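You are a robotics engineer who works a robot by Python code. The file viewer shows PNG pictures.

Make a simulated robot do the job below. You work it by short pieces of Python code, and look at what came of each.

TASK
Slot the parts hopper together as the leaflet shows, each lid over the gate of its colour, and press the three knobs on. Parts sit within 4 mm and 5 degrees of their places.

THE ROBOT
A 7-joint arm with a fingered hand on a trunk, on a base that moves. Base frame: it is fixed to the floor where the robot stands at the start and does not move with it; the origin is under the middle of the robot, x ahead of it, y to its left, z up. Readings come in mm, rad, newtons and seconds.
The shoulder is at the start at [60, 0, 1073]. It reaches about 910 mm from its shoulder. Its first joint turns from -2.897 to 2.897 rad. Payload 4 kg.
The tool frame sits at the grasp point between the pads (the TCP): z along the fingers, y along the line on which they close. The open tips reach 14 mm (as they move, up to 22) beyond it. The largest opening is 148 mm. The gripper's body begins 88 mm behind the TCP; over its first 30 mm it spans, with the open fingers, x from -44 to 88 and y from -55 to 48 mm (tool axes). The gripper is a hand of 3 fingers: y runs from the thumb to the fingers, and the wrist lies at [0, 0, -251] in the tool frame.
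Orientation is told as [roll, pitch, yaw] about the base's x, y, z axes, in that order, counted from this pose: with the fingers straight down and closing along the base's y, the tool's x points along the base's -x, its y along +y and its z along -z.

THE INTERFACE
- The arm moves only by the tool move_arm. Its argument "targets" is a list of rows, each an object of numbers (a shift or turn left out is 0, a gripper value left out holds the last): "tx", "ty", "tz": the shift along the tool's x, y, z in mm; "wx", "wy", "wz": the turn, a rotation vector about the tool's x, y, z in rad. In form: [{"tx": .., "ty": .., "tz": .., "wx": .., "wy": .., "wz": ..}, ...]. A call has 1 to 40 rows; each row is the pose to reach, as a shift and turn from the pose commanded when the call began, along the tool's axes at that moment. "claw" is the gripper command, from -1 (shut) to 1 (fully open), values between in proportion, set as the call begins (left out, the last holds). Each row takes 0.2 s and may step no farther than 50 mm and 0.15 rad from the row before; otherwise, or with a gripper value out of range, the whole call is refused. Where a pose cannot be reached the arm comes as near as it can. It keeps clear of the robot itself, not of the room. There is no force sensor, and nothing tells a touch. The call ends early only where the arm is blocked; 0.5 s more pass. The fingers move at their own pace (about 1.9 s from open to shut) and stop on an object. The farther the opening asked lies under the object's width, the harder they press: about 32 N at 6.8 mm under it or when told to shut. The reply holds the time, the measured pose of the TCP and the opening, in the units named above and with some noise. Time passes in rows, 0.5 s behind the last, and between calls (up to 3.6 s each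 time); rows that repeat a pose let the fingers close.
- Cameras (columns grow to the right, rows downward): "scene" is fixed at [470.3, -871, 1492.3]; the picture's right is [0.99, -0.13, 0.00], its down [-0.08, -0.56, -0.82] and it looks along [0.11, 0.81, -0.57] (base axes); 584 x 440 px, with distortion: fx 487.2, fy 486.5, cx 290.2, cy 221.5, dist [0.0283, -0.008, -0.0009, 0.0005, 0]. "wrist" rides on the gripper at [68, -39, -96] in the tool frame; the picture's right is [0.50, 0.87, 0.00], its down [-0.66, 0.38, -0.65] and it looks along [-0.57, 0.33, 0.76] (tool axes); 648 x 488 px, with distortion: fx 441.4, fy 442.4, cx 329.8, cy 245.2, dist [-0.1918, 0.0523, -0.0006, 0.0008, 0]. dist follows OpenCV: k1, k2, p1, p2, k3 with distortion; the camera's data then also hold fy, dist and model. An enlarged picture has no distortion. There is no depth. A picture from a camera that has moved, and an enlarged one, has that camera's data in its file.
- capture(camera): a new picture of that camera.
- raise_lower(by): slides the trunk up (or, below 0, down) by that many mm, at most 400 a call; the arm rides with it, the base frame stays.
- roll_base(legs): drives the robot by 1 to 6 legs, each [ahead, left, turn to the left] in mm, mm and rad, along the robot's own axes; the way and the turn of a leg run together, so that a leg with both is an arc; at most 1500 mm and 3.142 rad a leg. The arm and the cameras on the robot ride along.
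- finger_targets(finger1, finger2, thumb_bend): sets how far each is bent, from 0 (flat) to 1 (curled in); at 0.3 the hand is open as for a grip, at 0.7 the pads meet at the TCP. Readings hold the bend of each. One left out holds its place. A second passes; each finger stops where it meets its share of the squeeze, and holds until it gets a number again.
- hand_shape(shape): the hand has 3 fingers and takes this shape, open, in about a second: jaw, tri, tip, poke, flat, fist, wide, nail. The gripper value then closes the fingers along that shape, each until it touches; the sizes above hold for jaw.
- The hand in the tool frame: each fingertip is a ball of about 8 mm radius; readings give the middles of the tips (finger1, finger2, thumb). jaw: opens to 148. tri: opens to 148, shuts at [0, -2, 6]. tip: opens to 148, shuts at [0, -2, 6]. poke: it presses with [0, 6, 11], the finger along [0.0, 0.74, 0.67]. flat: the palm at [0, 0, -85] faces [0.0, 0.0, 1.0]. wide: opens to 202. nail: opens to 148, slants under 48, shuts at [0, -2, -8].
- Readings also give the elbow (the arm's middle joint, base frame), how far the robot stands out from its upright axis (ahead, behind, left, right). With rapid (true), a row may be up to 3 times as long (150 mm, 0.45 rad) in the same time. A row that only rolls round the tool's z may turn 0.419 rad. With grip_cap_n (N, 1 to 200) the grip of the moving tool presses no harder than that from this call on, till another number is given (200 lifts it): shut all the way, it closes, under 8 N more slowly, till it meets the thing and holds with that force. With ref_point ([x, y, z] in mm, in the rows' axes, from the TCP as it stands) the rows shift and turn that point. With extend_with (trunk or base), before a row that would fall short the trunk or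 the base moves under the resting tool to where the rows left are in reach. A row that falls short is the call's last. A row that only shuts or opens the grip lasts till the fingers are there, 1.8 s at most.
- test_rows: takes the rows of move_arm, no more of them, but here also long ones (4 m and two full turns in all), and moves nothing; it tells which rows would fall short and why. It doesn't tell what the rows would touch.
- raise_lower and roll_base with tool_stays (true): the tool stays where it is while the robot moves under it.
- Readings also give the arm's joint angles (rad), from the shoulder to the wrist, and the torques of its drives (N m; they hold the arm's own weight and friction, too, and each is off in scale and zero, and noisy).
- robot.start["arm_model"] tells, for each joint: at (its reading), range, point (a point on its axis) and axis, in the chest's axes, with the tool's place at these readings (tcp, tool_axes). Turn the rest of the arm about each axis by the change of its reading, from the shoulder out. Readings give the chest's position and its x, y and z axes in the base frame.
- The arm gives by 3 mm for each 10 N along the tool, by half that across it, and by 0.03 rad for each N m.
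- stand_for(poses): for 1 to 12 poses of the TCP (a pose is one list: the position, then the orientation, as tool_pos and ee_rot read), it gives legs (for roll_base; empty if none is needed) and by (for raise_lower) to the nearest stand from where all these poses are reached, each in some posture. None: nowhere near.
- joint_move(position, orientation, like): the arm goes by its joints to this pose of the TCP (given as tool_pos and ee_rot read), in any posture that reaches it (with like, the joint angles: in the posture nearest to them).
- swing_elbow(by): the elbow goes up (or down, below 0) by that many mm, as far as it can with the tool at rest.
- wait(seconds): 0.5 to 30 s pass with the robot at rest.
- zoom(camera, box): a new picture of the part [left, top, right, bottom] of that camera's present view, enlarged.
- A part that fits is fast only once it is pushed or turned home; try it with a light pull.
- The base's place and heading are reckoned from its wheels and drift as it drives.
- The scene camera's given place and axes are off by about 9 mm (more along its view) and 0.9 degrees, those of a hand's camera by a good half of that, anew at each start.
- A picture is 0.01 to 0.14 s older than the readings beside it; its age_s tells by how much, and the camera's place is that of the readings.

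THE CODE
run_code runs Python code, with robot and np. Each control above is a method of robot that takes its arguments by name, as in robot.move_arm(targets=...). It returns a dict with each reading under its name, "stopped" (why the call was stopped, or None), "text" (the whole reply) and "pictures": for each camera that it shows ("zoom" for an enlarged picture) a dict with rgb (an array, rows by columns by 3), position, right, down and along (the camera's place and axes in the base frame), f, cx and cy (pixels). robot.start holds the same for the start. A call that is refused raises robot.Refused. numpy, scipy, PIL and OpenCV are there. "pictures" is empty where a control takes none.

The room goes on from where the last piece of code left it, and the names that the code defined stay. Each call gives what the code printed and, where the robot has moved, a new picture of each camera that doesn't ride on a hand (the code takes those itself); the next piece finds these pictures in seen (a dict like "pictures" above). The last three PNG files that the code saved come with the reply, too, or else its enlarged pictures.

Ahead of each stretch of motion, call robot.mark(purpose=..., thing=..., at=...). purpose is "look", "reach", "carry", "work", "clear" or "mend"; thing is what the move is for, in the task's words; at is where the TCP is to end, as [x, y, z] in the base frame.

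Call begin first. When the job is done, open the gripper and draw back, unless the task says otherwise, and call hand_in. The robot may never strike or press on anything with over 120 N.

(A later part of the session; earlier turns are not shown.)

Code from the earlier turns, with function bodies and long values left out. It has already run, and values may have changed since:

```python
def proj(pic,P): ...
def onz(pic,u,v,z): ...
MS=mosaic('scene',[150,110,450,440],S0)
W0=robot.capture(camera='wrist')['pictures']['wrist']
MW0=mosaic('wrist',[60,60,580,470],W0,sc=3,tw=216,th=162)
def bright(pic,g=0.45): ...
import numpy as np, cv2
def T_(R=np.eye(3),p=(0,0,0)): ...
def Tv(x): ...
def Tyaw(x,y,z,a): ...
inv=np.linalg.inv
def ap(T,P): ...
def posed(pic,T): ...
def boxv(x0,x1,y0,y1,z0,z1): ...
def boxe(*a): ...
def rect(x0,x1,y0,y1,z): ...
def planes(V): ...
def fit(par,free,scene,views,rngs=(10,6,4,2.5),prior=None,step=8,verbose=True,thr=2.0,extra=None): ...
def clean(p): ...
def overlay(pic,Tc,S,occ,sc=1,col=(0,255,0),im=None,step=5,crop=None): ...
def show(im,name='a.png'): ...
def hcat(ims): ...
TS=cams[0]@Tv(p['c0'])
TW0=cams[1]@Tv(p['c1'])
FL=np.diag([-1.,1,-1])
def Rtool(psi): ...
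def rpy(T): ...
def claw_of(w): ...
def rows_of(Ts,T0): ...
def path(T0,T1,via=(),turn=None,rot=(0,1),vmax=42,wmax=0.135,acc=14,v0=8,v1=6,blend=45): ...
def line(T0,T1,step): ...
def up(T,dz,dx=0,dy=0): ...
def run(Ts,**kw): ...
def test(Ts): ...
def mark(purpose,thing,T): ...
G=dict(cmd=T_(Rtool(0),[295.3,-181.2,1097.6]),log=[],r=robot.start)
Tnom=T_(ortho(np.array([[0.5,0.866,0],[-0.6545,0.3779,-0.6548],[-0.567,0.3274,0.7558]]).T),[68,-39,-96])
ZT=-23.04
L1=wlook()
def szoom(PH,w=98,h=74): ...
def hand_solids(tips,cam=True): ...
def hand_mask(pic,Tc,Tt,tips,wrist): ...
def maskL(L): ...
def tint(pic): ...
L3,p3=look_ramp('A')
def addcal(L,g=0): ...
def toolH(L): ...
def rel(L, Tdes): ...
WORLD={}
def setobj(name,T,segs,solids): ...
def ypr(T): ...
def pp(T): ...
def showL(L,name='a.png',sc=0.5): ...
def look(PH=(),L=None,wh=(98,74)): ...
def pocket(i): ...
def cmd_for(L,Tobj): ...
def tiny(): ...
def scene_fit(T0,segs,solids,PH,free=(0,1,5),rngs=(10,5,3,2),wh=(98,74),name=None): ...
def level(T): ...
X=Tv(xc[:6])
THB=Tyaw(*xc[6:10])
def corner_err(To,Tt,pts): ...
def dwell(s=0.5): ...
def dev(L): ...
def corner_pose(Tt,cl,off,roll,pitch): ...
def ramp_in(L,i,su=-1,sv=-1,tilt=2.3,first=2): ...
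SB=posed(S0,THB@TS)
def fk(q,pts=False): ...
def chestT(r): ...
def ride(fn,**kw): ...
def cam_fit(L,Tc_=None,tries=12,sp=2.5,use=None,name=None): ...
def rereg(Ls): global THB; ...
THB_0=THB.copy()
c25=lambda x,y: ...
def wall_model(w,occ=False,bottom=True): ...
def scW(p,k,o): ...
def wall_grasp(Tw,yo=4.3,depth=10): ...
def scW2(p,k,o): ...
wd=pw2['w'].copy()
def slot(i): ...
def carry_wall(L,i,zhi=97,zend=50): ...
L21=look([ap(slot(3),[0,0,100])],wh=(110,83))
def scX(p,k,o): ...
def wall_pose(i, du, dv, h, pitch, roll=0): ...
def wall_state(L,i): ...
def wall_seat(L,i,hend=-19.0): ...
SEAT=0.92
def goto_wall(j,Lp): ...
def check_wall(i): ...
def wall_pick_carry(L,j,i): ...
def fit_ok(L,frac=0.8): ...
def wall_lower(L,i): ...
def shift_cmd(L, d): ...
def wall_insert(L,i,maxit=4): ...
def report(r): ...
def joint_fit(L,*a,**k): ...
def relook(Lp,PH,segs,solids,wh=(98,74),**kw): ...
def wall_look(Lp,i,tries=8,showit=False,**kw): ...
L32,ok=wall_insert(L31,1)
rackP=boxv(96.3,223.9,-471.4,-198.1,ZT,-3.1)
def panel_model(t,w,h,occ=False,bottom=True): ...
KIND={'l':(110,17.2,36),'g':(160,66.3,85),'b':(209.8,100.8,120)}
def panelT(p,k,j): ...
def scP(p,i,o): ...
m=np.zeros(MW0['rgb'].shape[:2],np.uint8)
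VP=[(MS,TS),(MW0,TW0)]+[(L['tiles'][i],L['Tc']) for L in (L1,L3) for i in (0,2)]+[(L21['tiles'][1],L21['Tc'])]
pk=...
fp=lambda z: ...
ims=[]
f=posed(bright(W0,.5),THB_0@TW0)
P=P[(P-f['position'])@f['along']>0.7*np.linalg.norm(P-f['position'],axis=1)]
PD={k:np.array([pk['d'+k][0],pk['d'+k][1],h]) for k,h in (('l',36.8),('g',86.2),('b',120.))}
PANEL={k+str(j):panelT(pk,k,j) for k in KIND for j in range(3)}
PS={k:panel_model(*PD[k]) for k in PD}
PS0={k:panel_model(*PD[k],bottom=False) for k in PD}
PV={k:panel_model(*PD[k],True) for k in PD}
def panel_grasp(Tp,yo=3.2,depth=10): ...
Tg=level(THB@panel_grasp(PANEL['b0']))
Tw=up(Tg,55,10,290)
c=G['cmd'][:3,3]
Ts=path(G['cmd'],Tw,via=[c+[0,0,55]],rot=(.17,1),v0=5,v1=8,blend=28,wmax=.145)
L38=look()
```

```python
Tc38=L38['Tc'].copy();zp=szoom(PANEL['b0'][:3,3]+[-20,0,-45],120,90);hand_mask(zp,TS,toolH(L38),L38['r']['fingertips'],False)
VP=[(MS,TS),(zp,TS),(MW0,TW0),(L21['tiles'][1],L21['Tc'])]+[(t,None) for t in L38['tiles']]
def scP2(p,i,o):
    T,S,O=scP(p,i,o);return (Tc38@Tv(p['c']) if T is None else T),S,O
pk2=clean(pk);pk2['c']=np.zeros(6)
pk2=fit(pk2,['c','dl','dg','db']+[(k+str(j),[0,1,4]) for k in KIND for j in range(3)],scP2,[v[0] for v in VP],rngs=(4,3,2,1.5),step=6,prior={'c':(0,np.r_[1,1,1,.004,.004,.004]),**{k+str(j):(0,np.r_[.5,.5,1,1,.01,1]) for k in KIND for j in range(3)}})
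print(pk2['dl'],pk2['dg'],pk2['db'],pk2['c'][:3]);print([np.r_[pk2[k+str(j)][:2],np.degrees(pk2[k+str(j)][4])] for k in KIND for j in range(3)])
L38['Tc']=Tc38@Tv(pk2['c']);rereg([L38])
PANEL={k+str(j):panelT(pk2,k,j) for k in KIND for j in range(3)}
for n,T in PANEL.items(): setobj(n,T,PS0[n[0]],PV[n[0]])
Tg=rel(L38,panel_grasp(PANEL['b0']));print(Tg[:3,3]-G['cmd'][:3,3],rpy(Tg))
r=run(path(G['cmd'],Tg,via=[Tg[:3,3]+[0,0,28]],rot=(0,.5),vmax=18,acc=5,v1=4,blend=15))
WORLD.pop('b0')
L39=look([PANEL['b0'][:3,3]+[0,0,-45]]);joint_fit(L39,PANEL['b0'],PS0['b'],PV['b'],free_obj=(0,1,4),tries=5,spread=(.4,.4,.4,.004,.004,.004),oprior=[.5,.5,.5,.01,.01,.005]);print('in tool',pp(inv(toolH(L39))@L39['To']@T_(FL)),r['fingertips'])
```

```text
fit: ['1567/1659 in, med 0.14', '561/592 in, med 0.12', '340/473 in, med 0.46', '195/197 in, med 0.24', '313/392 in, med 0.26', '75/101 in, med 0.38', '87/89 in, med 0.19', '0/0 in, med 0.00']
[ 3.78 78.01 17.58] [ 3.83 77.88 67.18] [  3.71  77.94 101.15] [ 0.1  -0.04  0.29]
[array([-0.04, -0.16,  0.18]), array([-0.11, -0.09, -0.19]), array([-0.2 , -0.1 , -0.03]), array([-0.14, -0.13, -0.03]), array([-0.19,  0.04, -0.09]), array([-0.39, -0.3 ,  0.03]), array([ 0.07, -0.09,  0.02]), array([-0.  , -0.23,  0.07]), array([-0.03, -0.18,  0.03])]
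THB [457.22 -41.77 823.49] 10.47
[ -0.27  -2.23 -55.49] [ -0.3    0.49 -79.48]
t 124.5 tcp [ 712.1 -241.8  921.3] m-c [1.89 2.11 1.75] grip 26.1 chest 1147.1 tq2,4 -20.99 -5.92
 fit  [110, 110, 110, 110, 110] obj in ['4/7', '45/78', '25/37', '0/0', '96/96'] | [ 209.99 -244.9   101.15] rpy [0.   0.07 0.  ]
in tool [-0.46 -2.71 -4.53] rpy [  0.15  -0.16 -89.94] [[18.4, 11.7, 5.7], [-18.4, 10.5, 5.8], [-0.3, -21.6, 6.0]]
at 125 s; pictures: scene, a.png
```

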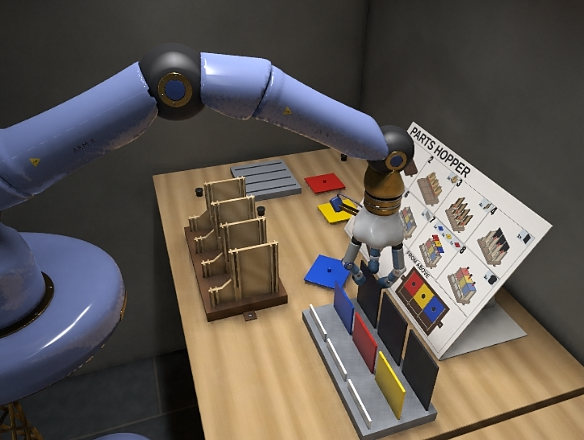

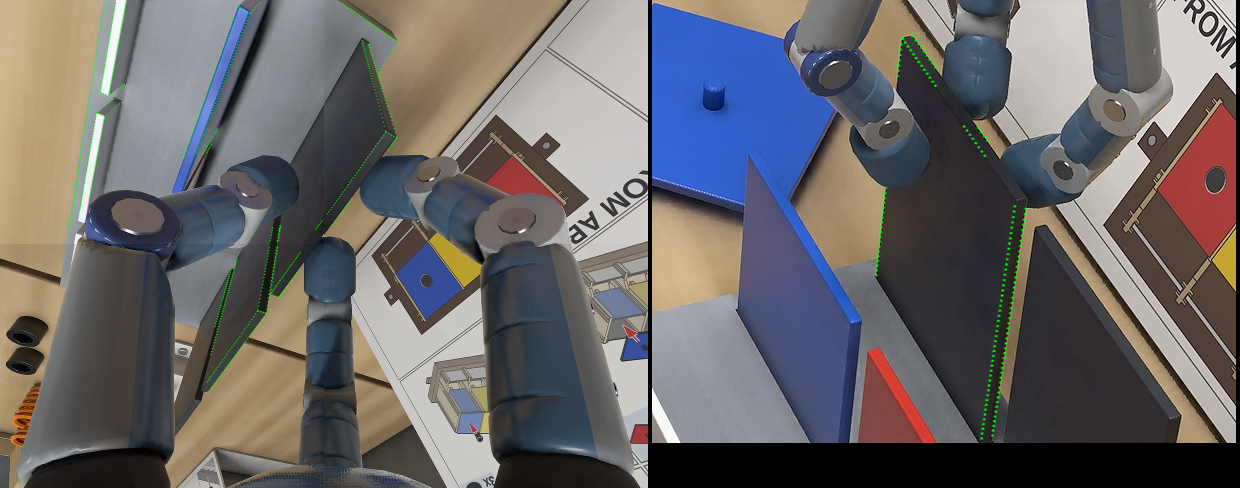

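```python
GU={'l':wd[8],'g':wd[9],'b':wd[10]};GTOP={'l':wd[3]+SEAT,'g':wd[2]+SEAT,'b':wd[2]+SEAT};GBOT={'l':0.,'g':wd[13]+SEAT,'b':0.}
def groove(k,i):
    """frame at the mouth of the grooves of bay i"""
    h=GTOP[k]-SEAT;a=ap(WORLD['s%d'%i]['T'],[GU[k],-wd[1],h]);b=ap(WORLD['s%d'%(i+1)]['T'],[GU[k],wd[1],h]);m=(a+b)/2
    return Tyaw(m[0],m[1],GTOP[k],np.arctan2(-(a-b)[0],(a-b)[1])),np.linalg.norm(a-b)
def panel_pose(k,i,h,du=0,dv=0,roll=0,pitch=0):  # bottom edge h above the mouth
    return corner_pose(groove(k,i)[0],[0,0,-PD[k][2]],[du,dv,h+PD[k][2]],roll,pitch)
def panel_state(L,k,i):
    D=inv(groove(k,i)[0])@L['To'];t,w,h=PD[k];a=ap(D,[0,w/2,-h])-[0,w/2,0];b=ap(D,[0,-w/2,-h])+[0,w/2,0]
    print('   bottom left',a,'right',b,'rpy',ypr(D));return a,b
print([(pp(groove('b',i)[0]),round(groove('b',i)[1],2)) for i in range(3)])
STAT=['base','rampA','rampB','rampC','s0','s1','s2','s3']
r=run([G['cmd']],claw=-1);print(r['fingertips']);assert r['grip_width']>1.0
Tpre=cmd_for(L39,panel_pose('b',0,7));c=G['cmd'][:3,3];z=Tpre[2,3]+14
Ts=line(G['cmd'],up(G['cmd'],6),3)
Ts+=path(Ts[-1],Tpre,via=[[c[0],c[1],z-25],[c[0]-70,c[1]+90,z],[Tpre[0,3],Tpre[1,3],z]],rot=(.2,.8),vmax=40,acc=8,v0=6,v1=3,blend=45);test(Ts)
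mark('carry','back panel',up(Tpre,-128));r=run(Ts);print(r['fingertips'])
def panel_look(Lp,k,i,first=False,tries=10,showit=False,**kw):
    Tc0=inv(THB)@G['cmd']@Tnom@X;P=(Tc0@inv(Lp['Tc'])@Lp['To'])[:3,3]
    PH=[P+[0,0,-PD[k][2]*.6]]
    if first:
        L=look(PH,wh=(120,90));joint_fit(L,up(inv(THB)@L['Tr']@X@inv(Lp['Tc'])@Lp['To'],1.3),PS[k],PV[k],use=STAT,spread=(1,1,1,.012,.012,.015),tries=24,showit=showit,**kw);print('   in tool',pp(inv(toolH(L))@L['To']@T_(FL)))
    else: L=relook(Lp,PH,PS[k],PV[k],wh=(120,90),use=STAT,tries=tries,spread=(.6,.6,.6,.006,.006,.006),showit=showit,**kw)
    panel_state(L,k,i);return L
L40=panel_look(L39,'b',0,first=True);showL(L40,sc=.6);print(G['lastfit'])
```

```text
[('[ 59.83  85.99 121.83] rpy [ 0.    0.   -0.29]', np.float64(80.29)), ('[ 59.97  -0.19 121.83] rpy [0.   0.   0.48]', np.float64(80.44)), ('[ 59.91 -86.31 121.83] rpy [ 0.    0.   -0.56]', np.float64(80.18))]
t 125.8 tcp [ 712.1 -241.7  921.5] m-c [1.89 2.21 1.95] grip 4.7 chest 1147.1 tq2,4 -20.34 -6.08
[[5.1, 4.0, 5.6], [-6.8, 4.8, 5.1], [-0.4, -11.5, 5.3]]
19 rows: every row is in reach
fingertips at the last pose, as now bent (base frame): [[508.0, 61.0, 1063.0], [512.0, 50.0, 1064.0], [495.0, 54.0, 1063.0]]
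t 130.0 tcp [ 505.7   56.8 1069.4] m-c [2.9  3.43 0.03] grip 4.4 chest 1147.1 tq2,4 -16.97 -6.29
[[4.6, 4.1, 5.2], [-4.9, 5.7, 3.5], [0.1, -9.1, 5.2]]
 fit  [128, 128, 127, 127, 127, obj in ['21/22', '55/81', '35/38', '0/0', '90/93'] | [ 61.08  85.68 250.45] rpy [0.08 0.27 0.27]
   in tool [-0.96 -2.24 -5.64] rpy [  0.01   0.28 -90.8 ]
   bottom left [ 0.31 -0.15  8.67] right [ 1.07 -0.15  8.56] rpy [0.08 0.27 0.56]
cam vs pred [-1.35  0.1   0.85] scores [128, 128, 127, 127, 127, 127, 127, 127, 127, 127, 126, 126]
fit: ['683/728 in, med 0.15', '103/137 in, med 0.24', '35/38 in, med 0.33', '0/0 in, med 0.00', '90/93 in, med 0.33']
obj pts [21, 55, 35, 0, 90] cam corr [-0.01  0.    0.04] [ 0. -0.  0.] sd [0.12 0.13 0.12] | obj [ 61.08  85.68 250.45] rpy [0.08 0.27 0.27] sd [0.09 0.12 0.25] [0.07 0.04 0.06]
at 130 s; pictures: scene, a.png
```

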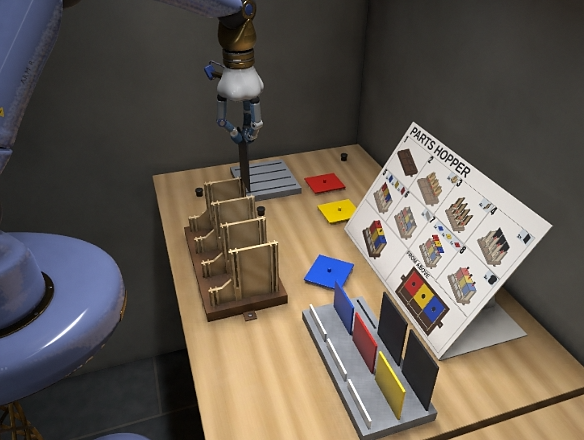

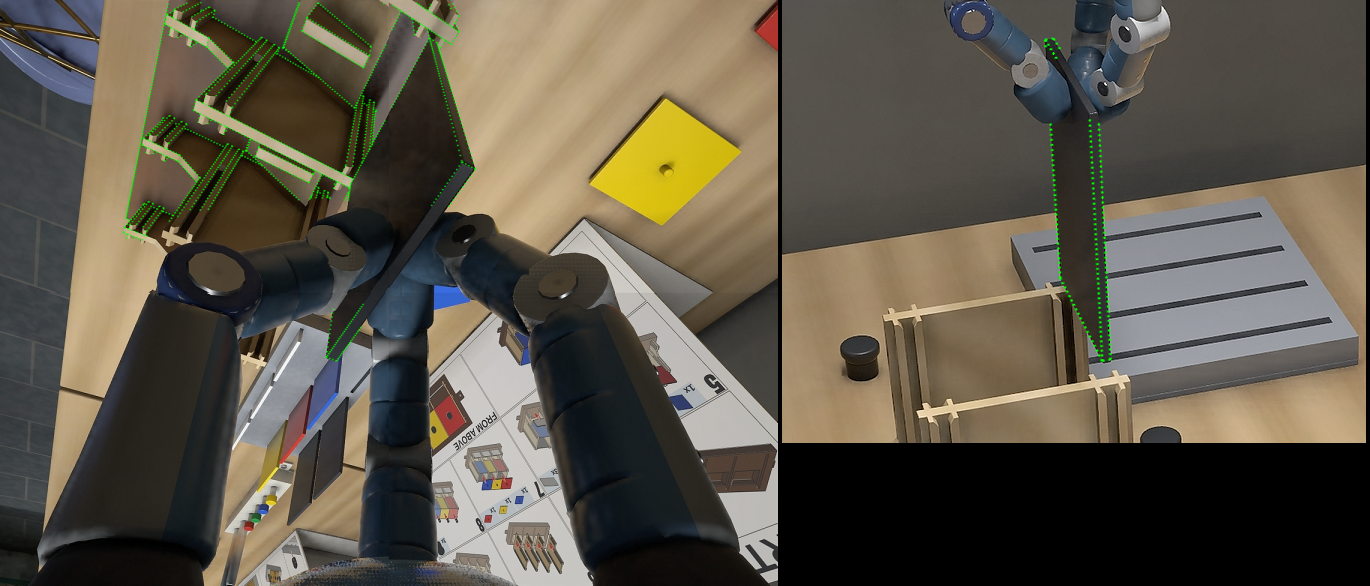

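```python
def fit_dims(L,k,which=(0,1,2),name='a.png'):
    To,Tc=L['To'].copy(),L['Tc'].copy();OO=sum([WORLD[n]['O'] for n in WORLD],[])
    def sc(p,i,o):
        T=To@Tv(p['o']);return (Tc if i<4 else TS),ap(T,panel_model(*p['d'])),(OO+[planes(ap(T,v)) for v in panel_model(*p['d'],True)] if o else None)
    p=fit(dict(o=np.zeros(6),d=PD[k]),['o',('d',list(which))],sc,L['tiles']+L['sz'],rngs=(7,4,2.5),step=5,prior={'d':(PD[k],np.array([.1,.15,2]))})
    print(p['d'],np.array(p['_sd']['d']),pp(To@Tv(p['o'])))
    PD[k]=p['d'].copy();PS[k]=panel_model(*PD[k]);PS0[k]=panel_model(*PD[k],bottom=False);PV[k]=panel_model(*PD[k],True);L['To']=To@Tv(p['o'])
    if name: show(hcat([overlay(L['tiles'][0],*sc(p,0,1),step=9,crop=(480,0,648,488)),overlay(L['tiles'][1],*sc(p,1,1),step=9,crop=(0,0,250,488)),overlay(L['sz'][0],*sc(p,4,1),step=9,crop=(180,0,420,443))]),name)
fit_dims(L40,'b');panel_state(L40,'b',0);
```

```text
fit: ['34/35 in, med 0.12', '85/135 in, med 0.10', '57/59 in, med 0.07', '0/0 in, med 0.00', '151/151 in, med 0.20']
[  3.64  78.08 121.38] [0.04 0.11 0.42] [ 60.96  85.71 250.79] rpy [0.01 0.16 0.25]
   bottom left [ 0.43 -0.26  7.58] right [ 1.16 -0.26  7.57] rpy [0.01 0.16 0.54]
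at 130 s; pictures: a.png
```

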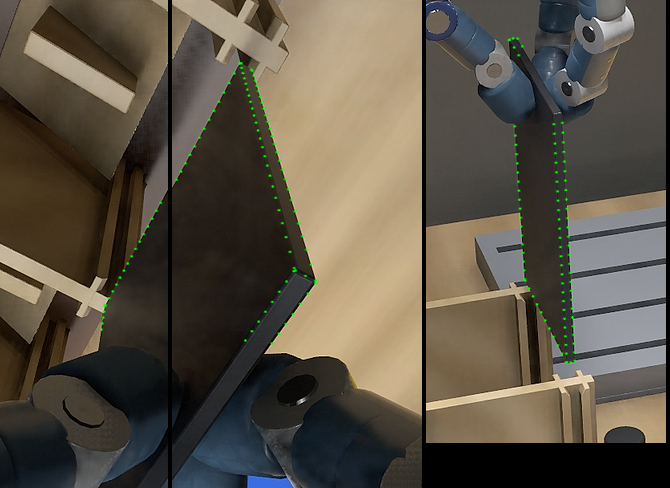

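```python
def panel_dip(L,k,i,h=-4.0):
    T=cmd_for(L,panel_pose(k,i,h));T1=up(T,-h+2.5)
    run(line(G['cmd'],T1,3)+line(T1,T,3.3))
    return panel_look(L,k,i,tries=6)
def panel_down(L,k,i,stop=6.0):
    D=GTOP[k]-GBOT[k]
    T=cmd_for(L,panel_pose(k,i,-D+stop));run(path(G['cmd'],T,vmax=16,acc=3,v0=5,v1=4))
L41=panel_dip(L40,'b',0)
a,b=panel_state(L41,'b',0);assert max(a[2],b[2])<-2.5
D=GTOP['b']
T=cmd_for(L41,panel_pose('b',0,-D+40));mark('carry','back panel',up(T,-40));run(path(G['cmd'],T,vmax=16,acc=3,v0=5,v1=6))
L42=panel_look(L41,'b',0,showit=True)
```

```text
t 131.1 tcp [ 504.3   54.9 1058.4] m-c [2.69 1.4  0.59] grip 4.4 chest 1147.1 tq2,4 -17.21 -6.37
 fit  [122, 122, 121, 121, 121, obj in ['22/22', '56/82', '36/37', '0/0', '89/91'] | [ 59.95  85.69 237.71] rpy [-0.18  0.26 -0.21]
   in tool [-1.01 -2.28 -5.78] rpy [  0.05   0.2  -90.79]
   bottom left [-0.47 -0.68 -5.62] right [-0.37 -0.68 -5.38] rpy [-0.18  0.26  0.07]
   bottom left [-0.47 -0.68 -5.62] right [-0.37 -0.68 -5.38] rpy [-0.18  0.26  0.07]
t 133.1 tcp [503.6  58.1 978.8] m-c [ 2.3   3.51 -2.7 ] grip 4.4 chest 1149.0 tq2,4 -17.84 -5.84
 fit  [81, 81, 79, 79, 77, 77,  obj in ['18/18', '33/41', '36/37', '0/0', '33/35'] | [ 60.02  86.46 161.98] rpy [ 0.23 -0.08 -0.22]
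   in tool [-0.9  -2.34 -5.98] rpy [  0.08   0.41 -90.78]
   bottom left [  0.31   0.95 -81.08] right [  0.4    0.95 -81.39] rpy [ 0.23 -0.08  0.06]
at 133 s; pictures: scene, a.png
```

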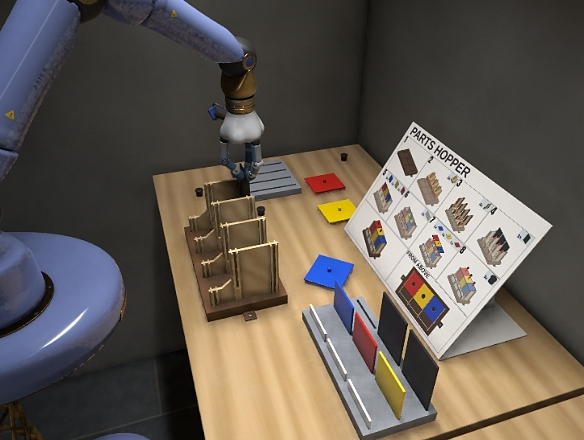

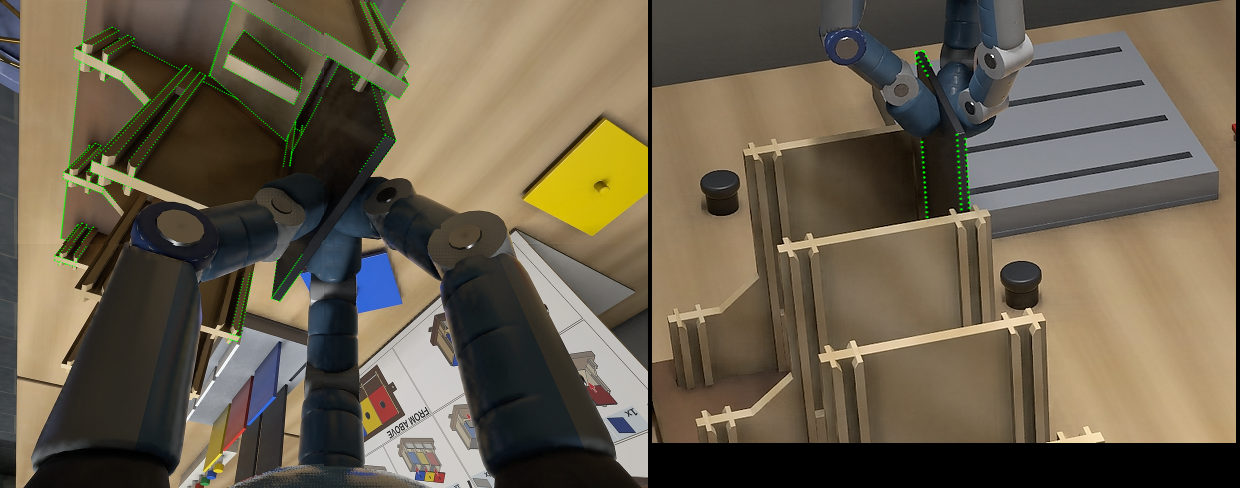

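```python
def panel_seat(L,k,i,over=0.7):
    D=GTOP[k]-GBOT[k];a,b=panel_state(L,k,i);top=(inv(groove(k,i)[0])@L['To'])[:3,3]
    T=shift_cmd(L,[-top[0],-top[1],-D-over-(a[2]+b[2])/2]);mark('carry',{'b':'back panel','g':'gate','l':'lip'}[k],T)
    run(path(G['cmd'],T,vmax=16,acc=2.5,v0=5,v1=2))
    return panel_look(L,k,i)
L43=panel_seat(L42,'b',0);showL(L43)
```

```text
bottom left [  0.31   0.95 -81.08] right [  0.4    0.95 -81.39] rpy [ 0.23 -0.08  0.06]
t 134.6 tcp [505.1  55.9 939.2] m-c [ 3.89  1.8  -1.  ] grip 4.4 chest 1149.0 tq2,4 -17.62 -5.58
 fit  [46, 45, 40, 39, 39, 38,  obj in ['14/14', '12/19', '32/32', '0/0', '7/8'] | [ 59.68  86.46 122.89] rpy [ 0.98  0.12 -0.17]
   in tool [-0.3  -2.64 -7.1 ] rpy [ -0.67   0.6  -90.84]
   bottom left [  -0.49    2.54 -119.64] right [  -0.33    2.55 -120.98] rpy [0.98 0.12 0.12]
at 135 s; pictures: scene, a.png
```

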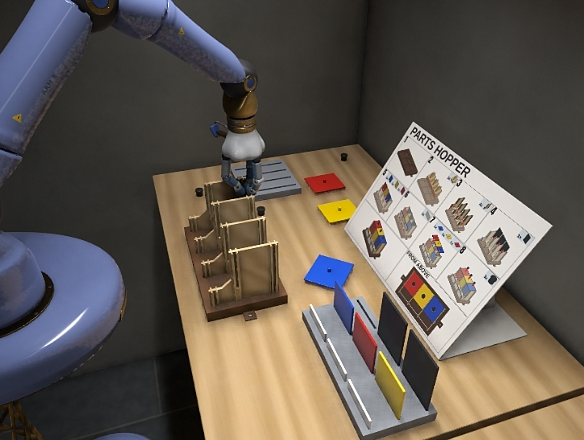

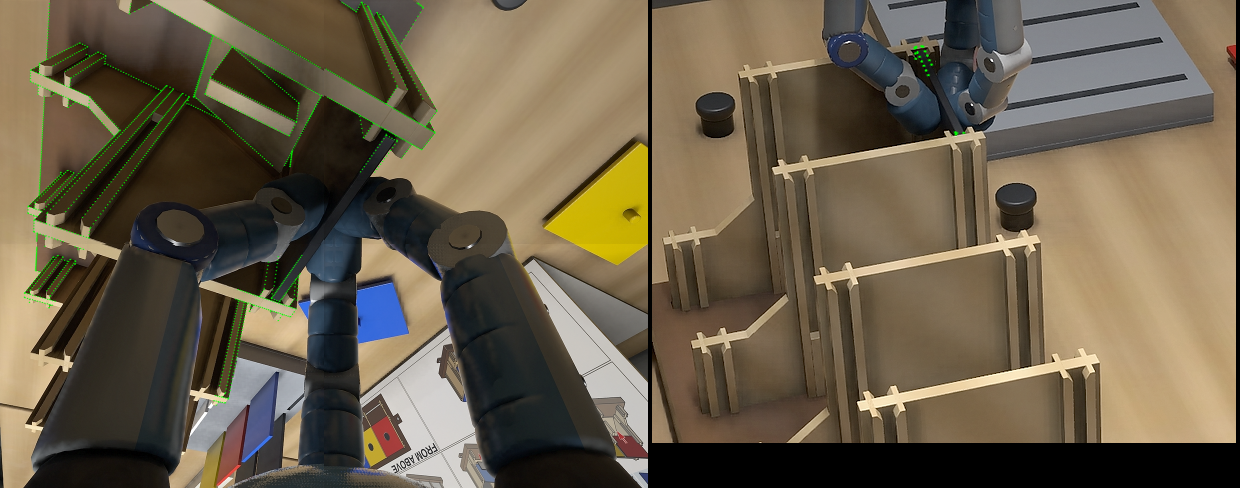

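```python
def top_by_tool(L,Lp): return (L['Tc']@inv(Lp['Tc'])@Lp['To'])
print(pp(top_by_tool(L43,L41)))
THING={'b':'back panel','g':'gate','l':'lip'}
def set_placed(k,i): setobj('p%s%d'%(k,i),panel_pose(k,i,-(GTOP[k]-GBOT[k])),np.zeros((0,2,3)),PV[k])
def goto_panel(n,prev,rise=50,hover=24):
    k=n[0];Tg=level(THB@panel_grasp(PANEL[n]));Tp=up(Tg,hover);c=G['cmd'][:3,3]
    mark('clear',THING[prev],up(G['cmd'],35));r=run([G['cmd']],claw=claw_of(26))
    z=max(c[2]+rise,Tp[2,3]+25)
    Ts=path(G['cmd'],Tp,via=[[c[0],c[1],z],[Tp[0,3],Tp[1,3],max(Tp[2,3]+25,z-25)]],rot=(.2,.9),v0=5,v1=4,blend=30)
    mark('reach',THING[k],Tg);r=run(Ts)
    WORLD.pop(n)
    L=look([PANEL[n][:3,3]+[0,0,-PD[k][2]*.35]]);joint_fit(L,PANEL[n],PS0[k],PV[k],free_obj=(0,1,4),tries=5,spread=(.4,.4,.4,.004,.004,.004),oprior=[.5,.5,.5,.01,.01,.005],showit=False)
    print('   expected',pp(PANEL[n]),'in tool',pp(inv(toolH(L))@L['To']@T_(FL)));return L
set_placed('b',0);rereg([L38,L39,L40,L41,L42])
L44=goto_panel('b1','b');showL(L44)
```

```text
[ 60.04  85.75 121.56] rpy [ 0.26 -0.28 -0.22]
THB [457.26 -41.88 824.37] 10.51
t 135.9 tcp [505.   56.1 938.8] m-c [ 3.79  2.   -1.4 ] grip 26.9 chest 1149.0 tq2,4 -17.59 -5.72
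t 139.3 tcp [ 730.8 -331.9  947.5] m-c [3.01 0.54 1.99] grip 26.2 chest 1149.0 tq2,4 -20.51 -6.75
 fit  [115, 115, 115, 115, 115] obj in ['32/41', '58/76', '2/2', '0/0', '98/104'] | [ 209.86 -334.98  101.15] rpy [0.   0.03 0.  ]
   expected [ 209.8  -335.03  101.15] rpy [0.   0.07 0.  ] in tool [ 0.71 -4.1  22.63] rpy [ -0.36  -0.02 -89.88]
at 139 s; pictures: scene, a.png
```

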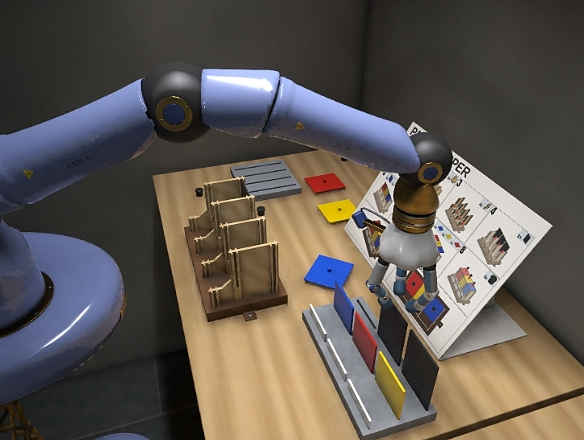

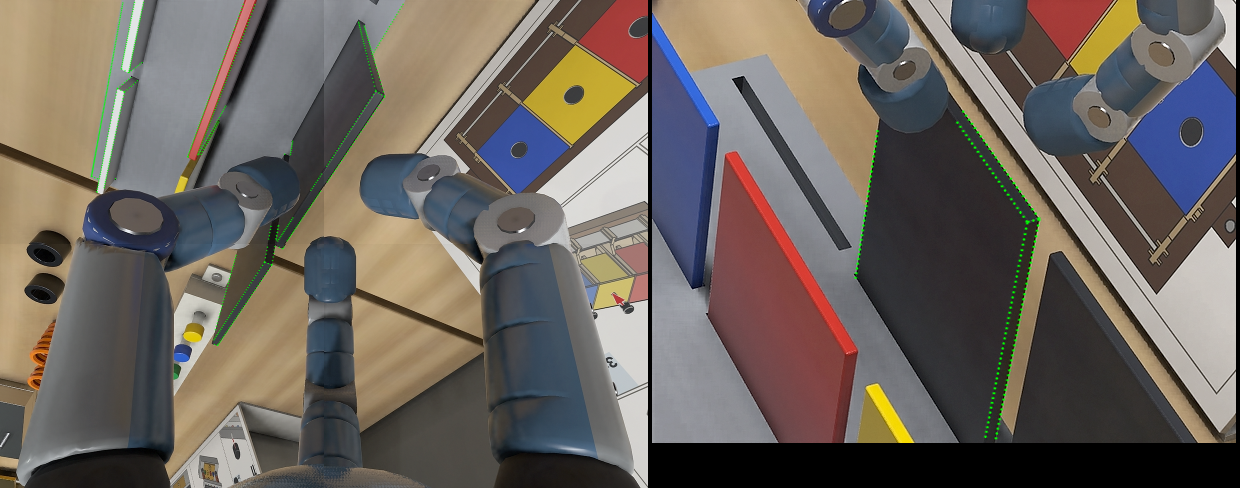

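```python
def sweep(Ts,T0,pts_tool,skip=(),first=0,last=0):
    """least clearance (lower bound) of tool-fixed points along the rows, to the known things"""
    full=[];prev=T0
    for T in Ts: full+=line(prev,T,6);prev=T
    P=np.array([ap(inv(THB)@T,pts_tool) for T in full]);d0=np.linalg.norm(P[:,0]-P[0,0],axis=1);d1=np.linalg.norm(P[:,0]-P[-1,0],axis=1)
    P=P[(d0>=first)&(d1>=last)].reshape(-1,3);out={}
    for n,o in WORLD.items():
        if n in skip or not o['O']: continue
        out[n]=min((P@E[:,:3].T+E[:,3]).max(1).min() for E in o['O'])
    s=sorted(out.items(),key=lambda a:a[1])[:3];print('   clearance',[(n,round(float(v),1)) for n,v in s]);return s[0][1]
def segpts(S,n=7): return (S[:,None,0]+(S[:,1]-S[:,0])[:,None]*np.linspace(0,1,n)[None,:,None]).reshape(-1,3)
def panel_pick_carry(L,k,i,lift1=None):
    TgH=panel_grasp(L['To'],yo=3.0);Tg=rel(L,TgH)
    r=run(path(G['cmd'],Tg,vmax=14,acc=5,v1=4))
    assert abs(r['tool_pos'][2]-Tg[2,3])<4.5
    r=run([Tg],claw=-1);print('  ',r['fingertips']);assert r['grip_width']>1.0
    Lg=dict(L);Lg['cmd']=Tg;Lg['Tc']=TgH@Tnom@X
    Tpre=level(THB@panel_pose(k,i,6.5)@inv(Lg['To'])@TgH);c=G['cmd'][:3,3];z=Tpre[2,3]+14
    Ts=line(G['cmd'],up(G['cmd'],6),3);d=Tpre[:2,3]-c[:2];d/=np.linalg.norm(d)
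    z1=z-25 if lift1 is None else c[2]+lift1
    Ts+=path(Ts[-1],Tpre,via=[[c[0],c[1],z1],[c[0]+d[0]*110,c[1]+d[1]*110,z],[Tpre[0,3],Tpre[1,3],z]],rot=(.2,.8),vmax=40,acc=8,v0=6,v1=3,blend=40)
    cl=sweep(Ts,G['cmd'],ap(inv(TgH)@Lg['To'],segpts(PS[k])),first=30);assert cl>4
    tx=robot.test_rows(targets=rows_of(Ts,G['cmd']))['text'];assert tx.startswith('every row'),tx
    mark('carry',THING[k],up(Tpre,-6.5-GTOP[k]+GBOT[k]));r=run(Ts);print('  ',r['fingertips'])
    return panel_look(Lg,k,i,first=True)
L45=panel_pick_carry(L44,'b',1);showL(L45)
```

```text
t 140.4 tcp [ 728.4 -330.3  921.3] m-c [1.82 1.62 2.41] grip 26.2 chest 1149.0 tq2,4 -20.83 -5.95
t 141.7 tcp [ 728.3 -330.6  920.8] m-c [1.72 1.32 1.91] grip 4.2 chest 1149.0 tq2,4 -21.16 -6.6
   [[4.2, 3.5, 4.7], [-5.6, 4.4, 5.3], [0.2, -11.5, 5.1]]
   clearance [('s2', 6.5), ('s1', 6.5), ('pb0', 8.1)]
t 146.0 tcp [ 521.1  -28.2 1069.5] m-c [ 1.89  2.35 -0.58] grip 4.2 chest 1149.0 tq2,4 -15.08 -6.61
   [[4.4, 4.0, 4.6], [-4.9, 4.1, 4.2], [0.0, -9.2, 5.4]]
 fit  [137, 137, 137, 137, 137, obj in ['22/22', '56/86', '34/35', '0/0', '98/99'] | [ 60.62   0.33 251.33] rpy [-0.13 -0.    0.26]
   in tool [-0.05 -2.91 -6.74] rpy [ -0.33   0.28 -89.71]
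   bottom left [0.81 0.23 8.03] right [0.51 0.23 8.21] rpy [-0.13 -0.   -0.22]
at 146 s; pictures: scene, a.png
```

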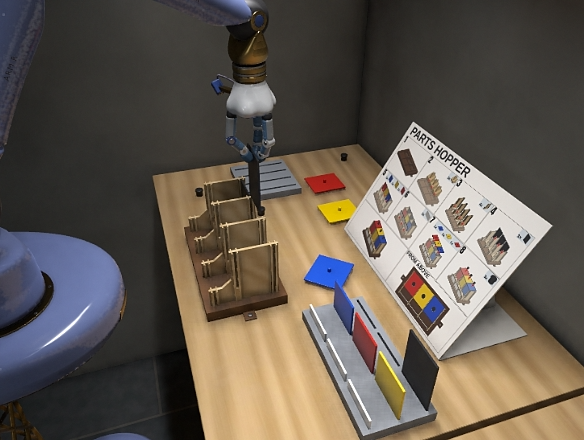

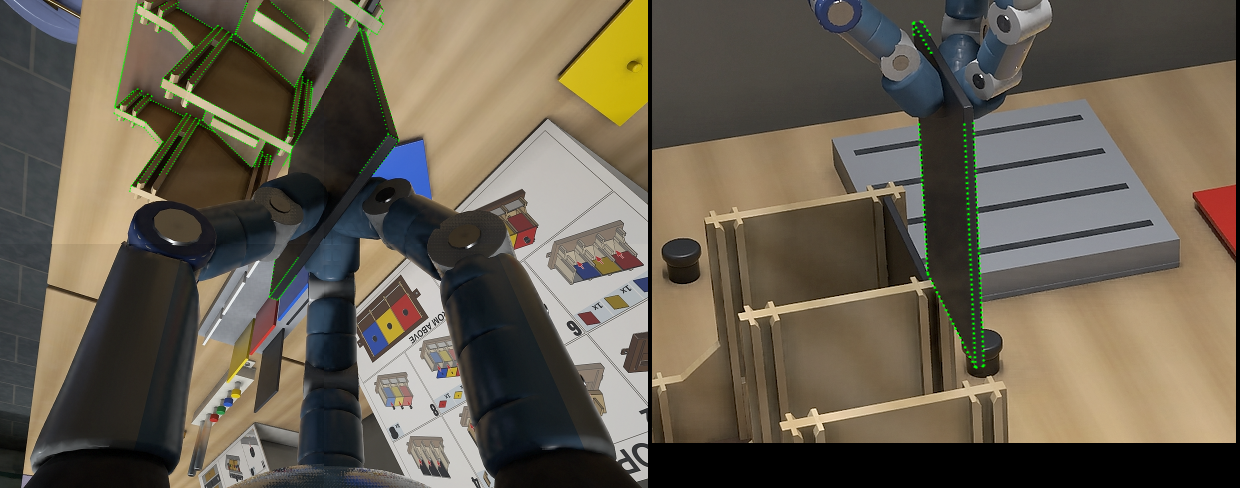

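```python
def panel_insert(L,k,i):
    Ld=panel_dip(L,k,i);a,b=panel_state(Ld,k,i)
    if max(a[2],b[2])>-2.0: print('NOT IN');return Ld,False
    D=GTOP[k]-GBOT[k];T=cmd_for(Ld,panel_pose(k,i,-D-0.8));mark('carry',THING[k],T)
    run(path(G['cmd'],T,vmax=18,acc=2.5,v0=5,v1=2))
    L2=look();cam_fit(L2,Tc_=Ld['Tc']@inv(Ld['Tr'])@L2['Tr'],use=STAT,tries=6,sp=1.2)
    Tt=top_by_tool(L2,Ld);L2['To']=Tt;print('   top by the tool',pp(Tt),'seated would be',GBOT[k]+PD[k][2])
    return L2,abs(Tt[2,3]-GBOT[k]-PD[k][2])<1.5
L46,ok=panel_insert(L45,'b',1);assert ok
set_placed('b',1);rereg([L44,L45,L46])
L47=goto_panel('b2','b');show(L46['full']['rgb'],'a.png')
```

```text
t 147.1 tcp [ 520.7  -28.7 1057.8] m-c [ 2.12  2.37 -0.16] grip 4.2 chest 1149.0 tq2,4 -15.19 -6.26
 fit  [136, 136, 136, 133, 133, obj in ['23/23', '60/88', '33/34', '0/0', '100/101'] | [ 60.89  -0.23 240.16] rpy [-0.07  0.17  0.33]
   in tool [-0.05 -2.88 -6.79] rpy [ -0.37   0.43 -89.77]
   bottom left [ 0.67 -0.19 -3.1 ] right [ 0.46 -0.19 -3.01] rpy [-0.07  0.17 -0.15]
   bottom left [ 0.67 -0.19 -3.1 ] right [ 0.46 -0.19 -3.01] rpy [-0.07  0.17 -0.15]
t 149.8 tcp [521.4 -27.5 940.3] m-c [4.48 2.6  1.9 ] grip 4.2 chest 1149.0 tq2,4 -15.62 -5.4
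cam fit scores [591, 591, 591, 591, 590, 560] of 688 corr [-1.4   0.65 -0.87] [0.13 0.09 0.04] sd [0.05 0.05 0.06]
   top by the tool [ 59.95   0.51 121.36] rpy [0.43 0.13 0.32] seated would be 121.38172913610067
THB [457.19 -41.53 823.81] 10.47
t 151.3 tcp [521.4 -27.5 940. ] m-c [4.48 2.6  1.6 ] grip 26.2 chest 1149.0 tq2,4 -16.0 -5.43
t 154.9 tcp [ 745.  -419.6  947.1] m-c [1.14 1.11 2.14] grip 26.2 chest 1147.4 tq2,4 -22.37 -6.35
 fit  [82, 82, 81, 81, 81] obj in ['28/37', '41/75', '0/4', '0/0', '54/103'] | [ 209.27 -424.99  101.15] rpy [ 0.   -0.45  0.  ]
   expected [ 209.77 -424.98  101.15] rpy [0.   0.03 0.  ] in tool [-0.36 -4.01 20.97] rpy [ -0.21   0.2  -89.81]
at 155 s; pictures: scene, a.png
```

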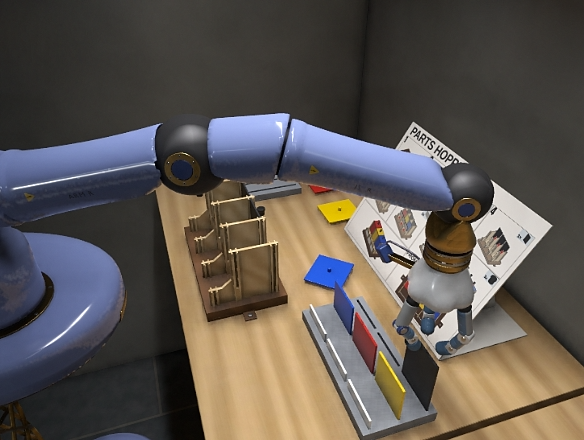

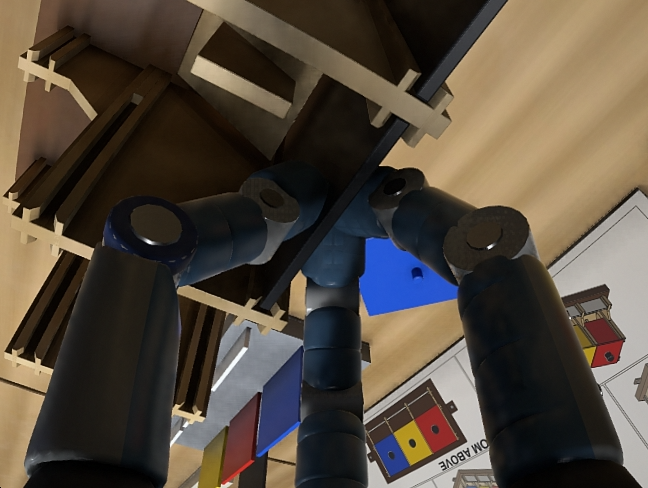

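```python
setobj('b2',PANEL['b2'],PS0['b'],PV['b'])
cam_fit(L47,use=['rackP','b2','g0','g1','g2','l0','l1','l2'],tries=16,sp=1.5,name='a.png');WORLD.pop('b2')
scene_fit(PANEL['b2'],PS0['b'],PV['b'],[PANEL['b2'][:3,3]+[0,0,-45]],free=(0,1,4),rngs=(4,2))
L47['To']=PANEL['b2'];print('in tool',pp(inv(toolH(L47))@L47['To']@T_(FL)))
```

```text
cam fit scores [185, 184, 184, 184, 184, 182, 182, 181] of 219 corr [-2.04  0.22 -0.36] [0.37 0.19 0.11] sd [0.17 0.27 0.16]
fit: ['85/105 in, med 0.18']
scene fit [ 209.88 -425.03  101.15] rpy [0.   0.06 0.  ] moved [ 0.11 -0.05  0.  ]
in tool [-0.44 -3.81 21.94] rpy [  0.     0.36 -89.89]
at 155 s; pictures: a.png
```

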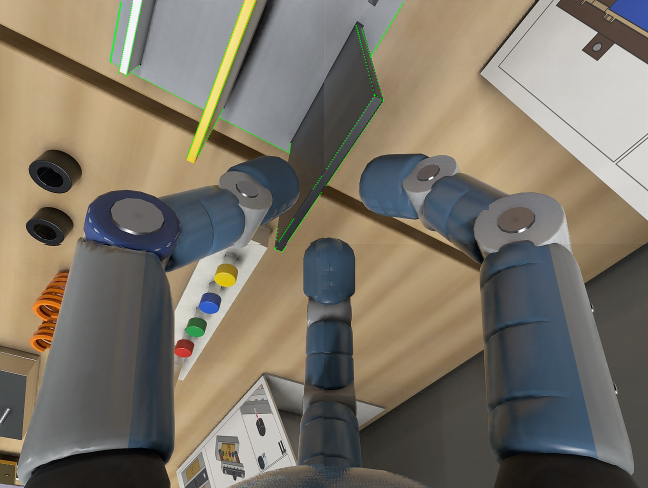

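```python
L48=panel_pick_carry(L47,'b',2,lift1=92);showL(L48)
```

```text
t 155.9 tcp [ 746.3 -420.2  920.7] m-c [3.18 1.1  1.7 ] grip 26.2 chest 1147.4 tq2,4 -22.6 -6.36
t 157.2 tcp [ 746.5 -420.4  920.8] m-c [3.38 0.9  1.8 ] grip 5.9 chest 1147.4 tq2,4 -21.92 -6.45
   [[10.3, 6.3, 5.5], [-6.8, 5.2, 7.0], [-0.2, -12.9, 6.3]]
   clearance [('s3', 6.5), ('s2', 6.5), ('pb1', 8.0)]
t 161.3 tcp [ 536.9 -111.7 1069.6] m-c [2.15 3.3  0.07] grip 5.4 chest 1147.4 tq2,4 -13.6 -6.67
   [[6.2, 3.6, 2.8], [-4.2, 3.8, 5.3], [-0.1, -9.9, 5.3]]
 fit  [142, 142, 142, 142, 142, obj in ['23/23', '66/92', '28/30', '0/0', '105/106'] | [ 61.11 -83.   251.16] rpy [-0.    0.39  1.1 ]
   in tool [ 1.66 -2.87 -5.57] rpy [ -0.37   0.29 -91.49]
   bottom left [-0.79  3.28  7.94] right [1.48 3.31 7.95] rpy [-0.    0.39  1.67]
at 161 s; pictures: scene, a.png
```

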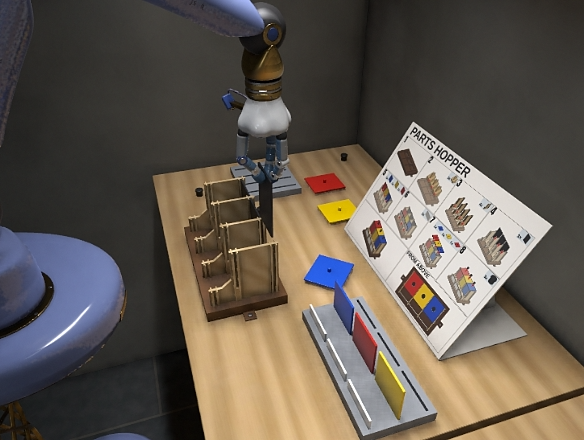

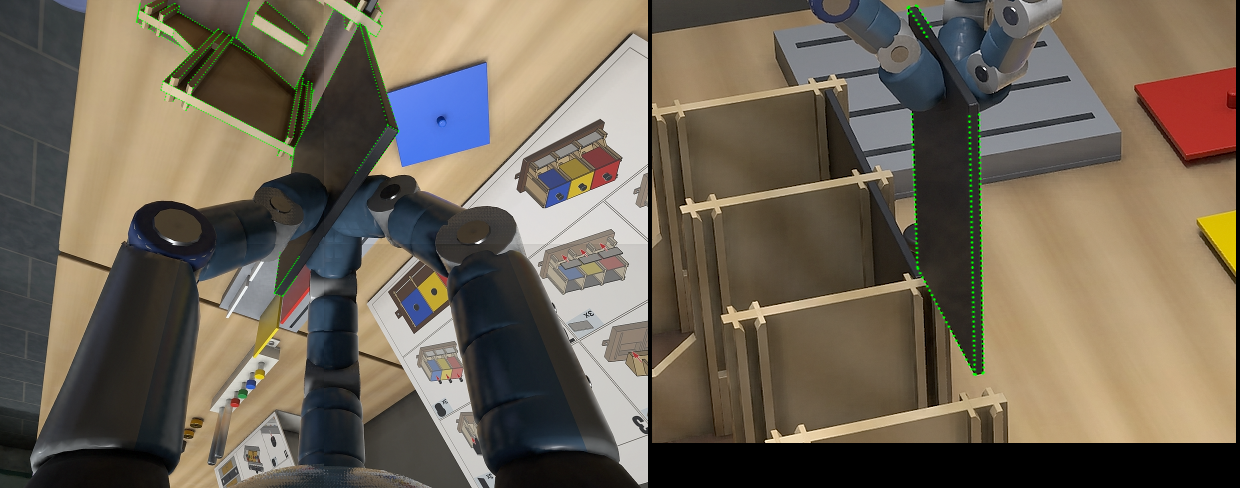

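```python
def panel_go(L,k,i):
    a,b=panel_state(L,k,i)
    if abs(a[1])>1.6 or max(abs(a[0]),abs(b[0]))>2.5 or max(abs(ypr(L['To'])[:2]))>1.0:
        T=cmd_for(L,panel_pose(k,i,3.0));run(line(G['cmd'],T,3));L=panel_look(L,k,i,tries=6)
    return panel_insert(L,k,i)
L49,ok=panel_go(L48,'b',2);show(L49['full']['rgb'],'a.png')
```

```text
bottom left [-0.79  3.28  7.94] right [1.48 3.31 7.95] rpy [-0.    0.39  1.67]
t 162.1 tcp [ 536.  -115.4 1065.2] m-c [1.84 3.12 0.62] grip 5.4 chest 1147.4 tq2,4 -14.25 -6.18
 fit  [139, 139, 139, 139, 138, obj in ['23/23', '65/88', '28/30', '0/0', '103/107'] | [ 60.12 -86.46 246.57] rpy [ 0.37 -0.16 -0.72]
   in tool [ 1.67 -2.87 -5.55] rpy [ -0.37   0.3  -91.5 ]
   bottom left [0.65 0.65 3.61] right [0.44 0.65 3.1 ] rpy [ 0.37 -0.16 -0.15]
t 163.1 tcp [ 536.1 -115.1 1057.1] m-c [ 2.18  3.35 -0.13] grip 5.4 chest 1147.4 tq2,4 -14.47 -6.42
 fit  [138, 138, 137, 137, 137, obj in ['21/23', '66/90', '29/30', '0/0', '97/101'] | [ 59.87 -86.49 238.7 ] rpy [-0.09  0.02 -0.69]
   in tool [ 1.65 -2.86 -5.55] rpy [ -0.4    0.31 -91.52]
   bottom left [-0.   -0.36 -4.57] right [-0.18 -0.36 -4.45] rpy [-0.09  0.02 -0.13]
   bottom left [-0.   -0.36 -4.57] right [-0.18 -0.36 -4.45] rpy [-0.09  0.02 -0.13]
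t 165.7 tcp [ 537.8 -115.   940.3] m-c [4.04 3.03 1.2 ] grip 5.4 chest 1147.5 tq2,4 -13.72 -4.09
cam fit scores [413, 413, 411, 410, 403, 399] of 540 corr [-1.23 -0.61 -0.72] [-0.23 -0.04  0.22] sd [0.1  0.07 0.11]
   top by the tool [ 59.82 -86.97 121.97] rpy [-0.14 -0.26 -0.92] seated would be 121.38172913610067
at 166 s; pictures: scene, a.png
```

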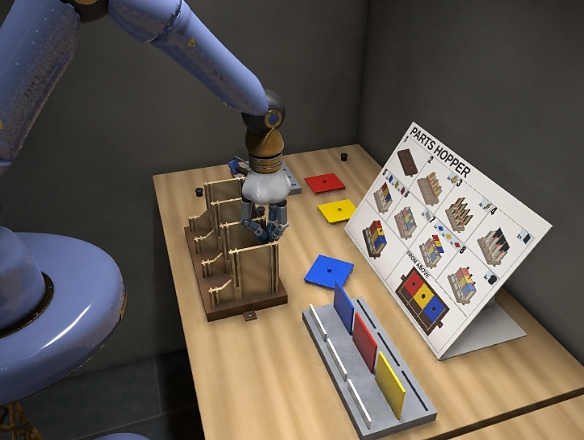

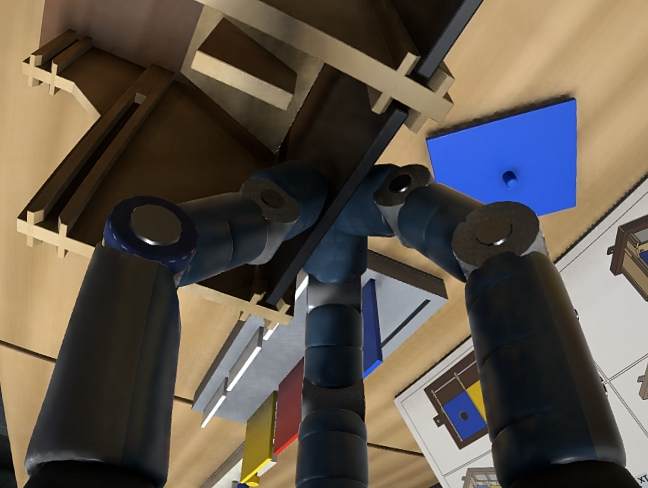

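```python
OPEN=23
def goto_panel(n,prev,rise=50,hover=24):
    k=n[0];Tg=level(THB@panel_grasp(PANEL[n]));Tp=up(Tg,hover);c=G['cmd'][:3,3]
    mark('clear',THING[prev],up(G['cmd'],35));r=run([G['cmd']],claw=claw_of(OPEN))
    z=max(c[2]+rise,Tp[2,3]+25)
    Ts=path(G['cmd'],Tp,via=[[c[0],c[1],z],[Tp[0,3],Tp[1,3],max(Tp[2,3]+25,z-35)]],rot=(.2,.9),v0=5,v1=4,blend=30)
    cl=sweep(Ts,G['cmd'],np.concatenate(hand_solids(r['fingertips'])[0:9:3]),first=30);assert cl>2
    mark('reach',THING[k],Tg);r=run(Ts)
    L=look();cam_fit(L,use=[m for m in WORLD if m=='rackP' or m in PANEL],tries=14,sp=1.5);WORLD.pop(n)
    L['To']=scene_fit(PANEL[n],PS0[k],PV[k],[PANEL[n][:3,3]+[0,0,-PD[k][2]*.35]],free=(0,1,4),rngs=(4,2))
    print('   in tool',pp(inv(toolH(L))@L['To']@T_(FL)));assert np.linalg.norm(L['To'][:3,3]-PANEL[n][:3,3])<1.0;L['To']=PANEL[n]
    return L
def panel_pick_carry(L,k,i,lift1=None):
    TgH=panel_grasp(L['To'],yo=3.5);Tg=rel(L,TgH)
    r=run(path(G['cmd'],Tg,vmax=14,acc=5,v1=4))
    assert abs(r['tool_pos'][2]-Tg[2,3])<4.5
    r=run([Tg],claw=-1);print('  ',r['fingertips']);assert r['grip_width']>1.0
    Lg=dict(L);Lg['cmd']=Tg;Lg['Tc']=TgH@Tnom@X
    Tpre=level(THB@panel_pose(k,i,6.5)@inv(Lg['To'])@TgH@T_(p=[0,-.8,0]));c=G['cmd'][:3,3];z=Tpre[2,3]+14
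    Ts=line(G['cmd'],up(G['cmd'],6),3);d=Tpre[:2,3]-c[:2];d/=np.linalg.norm(d)
    z1=z-25 if lift1 is None else c[2]+lift1
    Ts+=path(Ts[-1],Tpre,via=[[c[0],c[1],z1],[c[0]+d[0]*90,c[1]+d[1]*90,z],[Tpre[0,3],Tpre[1,3],z]],rot=(.2,.8),vmax=40,acc=8,v0=6,v1=3,blend=40)
    cl=sweep(Ts,G['cmd'],ap(inv(TgH)@Lg['To'],segpts(PS[k])),first=30);assert cl>4
    tx=robot.test_rows(targets=rows_of(Ts,G['cmd']))['text'];assert tx.startswith('every row'),tx
    mark('carry',THING[k],up(Tpre,-6.5-GTOP[k]+GBOT[k]));r=run(Ts);print('  ',r['fingertips'])
    return panel_look(Lg,k,i,first=True)
PD['g'][2]=87.3;PS['g']=panel_model(*PD['g']);PV['g']=panel_model(*PD['g'],True);PD['l'][2]=37.8;PS['l']=panel_model(*PD['l']);PV['l']=panel_model(*PD['l'],True)
set_placed('b',2);rereg([L44,L45,L46,L47,L48,L49])
L50=goto_panel('g0','b')
L51=panel_pick_carry(L50,'g',2);showL(L51);fit_dims(L51,'g',name=None);panel_state(L51,'g',2);
```

```text
THB [457.45 -41.62 823.53] 10.50
t 167.1 tcp [ 537.2 -117.9  937.8] m-c [ 3.44  0.13 -1.3 ] grip 22.8 chest 1147.4 tq2,4 -15.45 -5.04
   clearance [('g0', 4.7), ('s3', 11.0), ('pb2', 12.1)]
t 169.5 tcp [ 664.8 -251.4  913.1] m-c [2.37 1.33 2.38] grip 22.9 chest 1149.6 tq2,4 -19.16 -5.5
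cam fit scores [215, 215, 215, 215, 215, 185, 185, 185] of 253 corr [-0.21 -1.07  1.52] [ 0.16 -0.08 -0.13] sd [0.15 0.17 0.1 ]
fit: ['77/78 in, med 0.13']
scene fit [ 159.75 -245.02   67.18] rpy [ 0.   -0.07  0.  ] moved [-0.11 -0.1   0.  ]
   in tool [ 0.01 -5.11 20.48] rpy [ -0.13  -0.09 -89.99]
t 170.3 tcp [ 664.8 -252.2  888.4] m-c [3.87 0.68 2.16] grip 22.9 chest 1149.6 tq2,4 -19.72 -5.36
t 171.6 tcp [ 664.7 -252.2  888.7] m-c [3.77 0.68 2.46] grip 5.3 chest 1149.6 tq2,4 -18.66 -5.61
   [[8.9, 5.8, 4.9], [-5.8, 5.1, 5.8], [-0.5, -11.8, 6.2]]
   clearance [('s3', 6.5), ('s2', 6.5), ('g1', 12.0)]
t 175.2 tcp [ 463.  -126.3 1035.9] m-c [1.98 2.48 0.74] grip 5.6 chest 1149.6 tq2,4 -11.0 -5.75
   [[6.1, 6.3, 3.6], [-4.0, 5.0, 3.7], [0.2, -9.6, 4.8]]
 fit  [118, 118, 117, 117, 117, obj in ['15/15', '74/84', '30/36', '0/0', '80/83'] | [-13.13 -84.61 217.15] rpy [ 0.15 -0.03  0.52]
   in tool [ 0.79 -2.42 -6.08] rpy [ -0.38   0.1  -91.05]
   bottom left [1.25 1.95 8.12] right [2.72 1.97 7.91] rpy [ 0.15 -0.03  1.08]
fit: ['23/23 in, med 0.05', '123/134 in, med 0.29', '53/55 in, med 0.48', '0/0 in, med 0.00', '129/132 in, med 0.40']
[ 3.8  77.87 86.95] [0.04 0.13 0.55] [-13.05 -84.57 216.94] rpy [0.21 0.04 0.54]
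   bottom left [1.21 2.07 8.3 ] right [2.71 2.08 8.01] rpy [0.21 0.04 1.1 ]
at 175 s; pictures: scene, a.png
```

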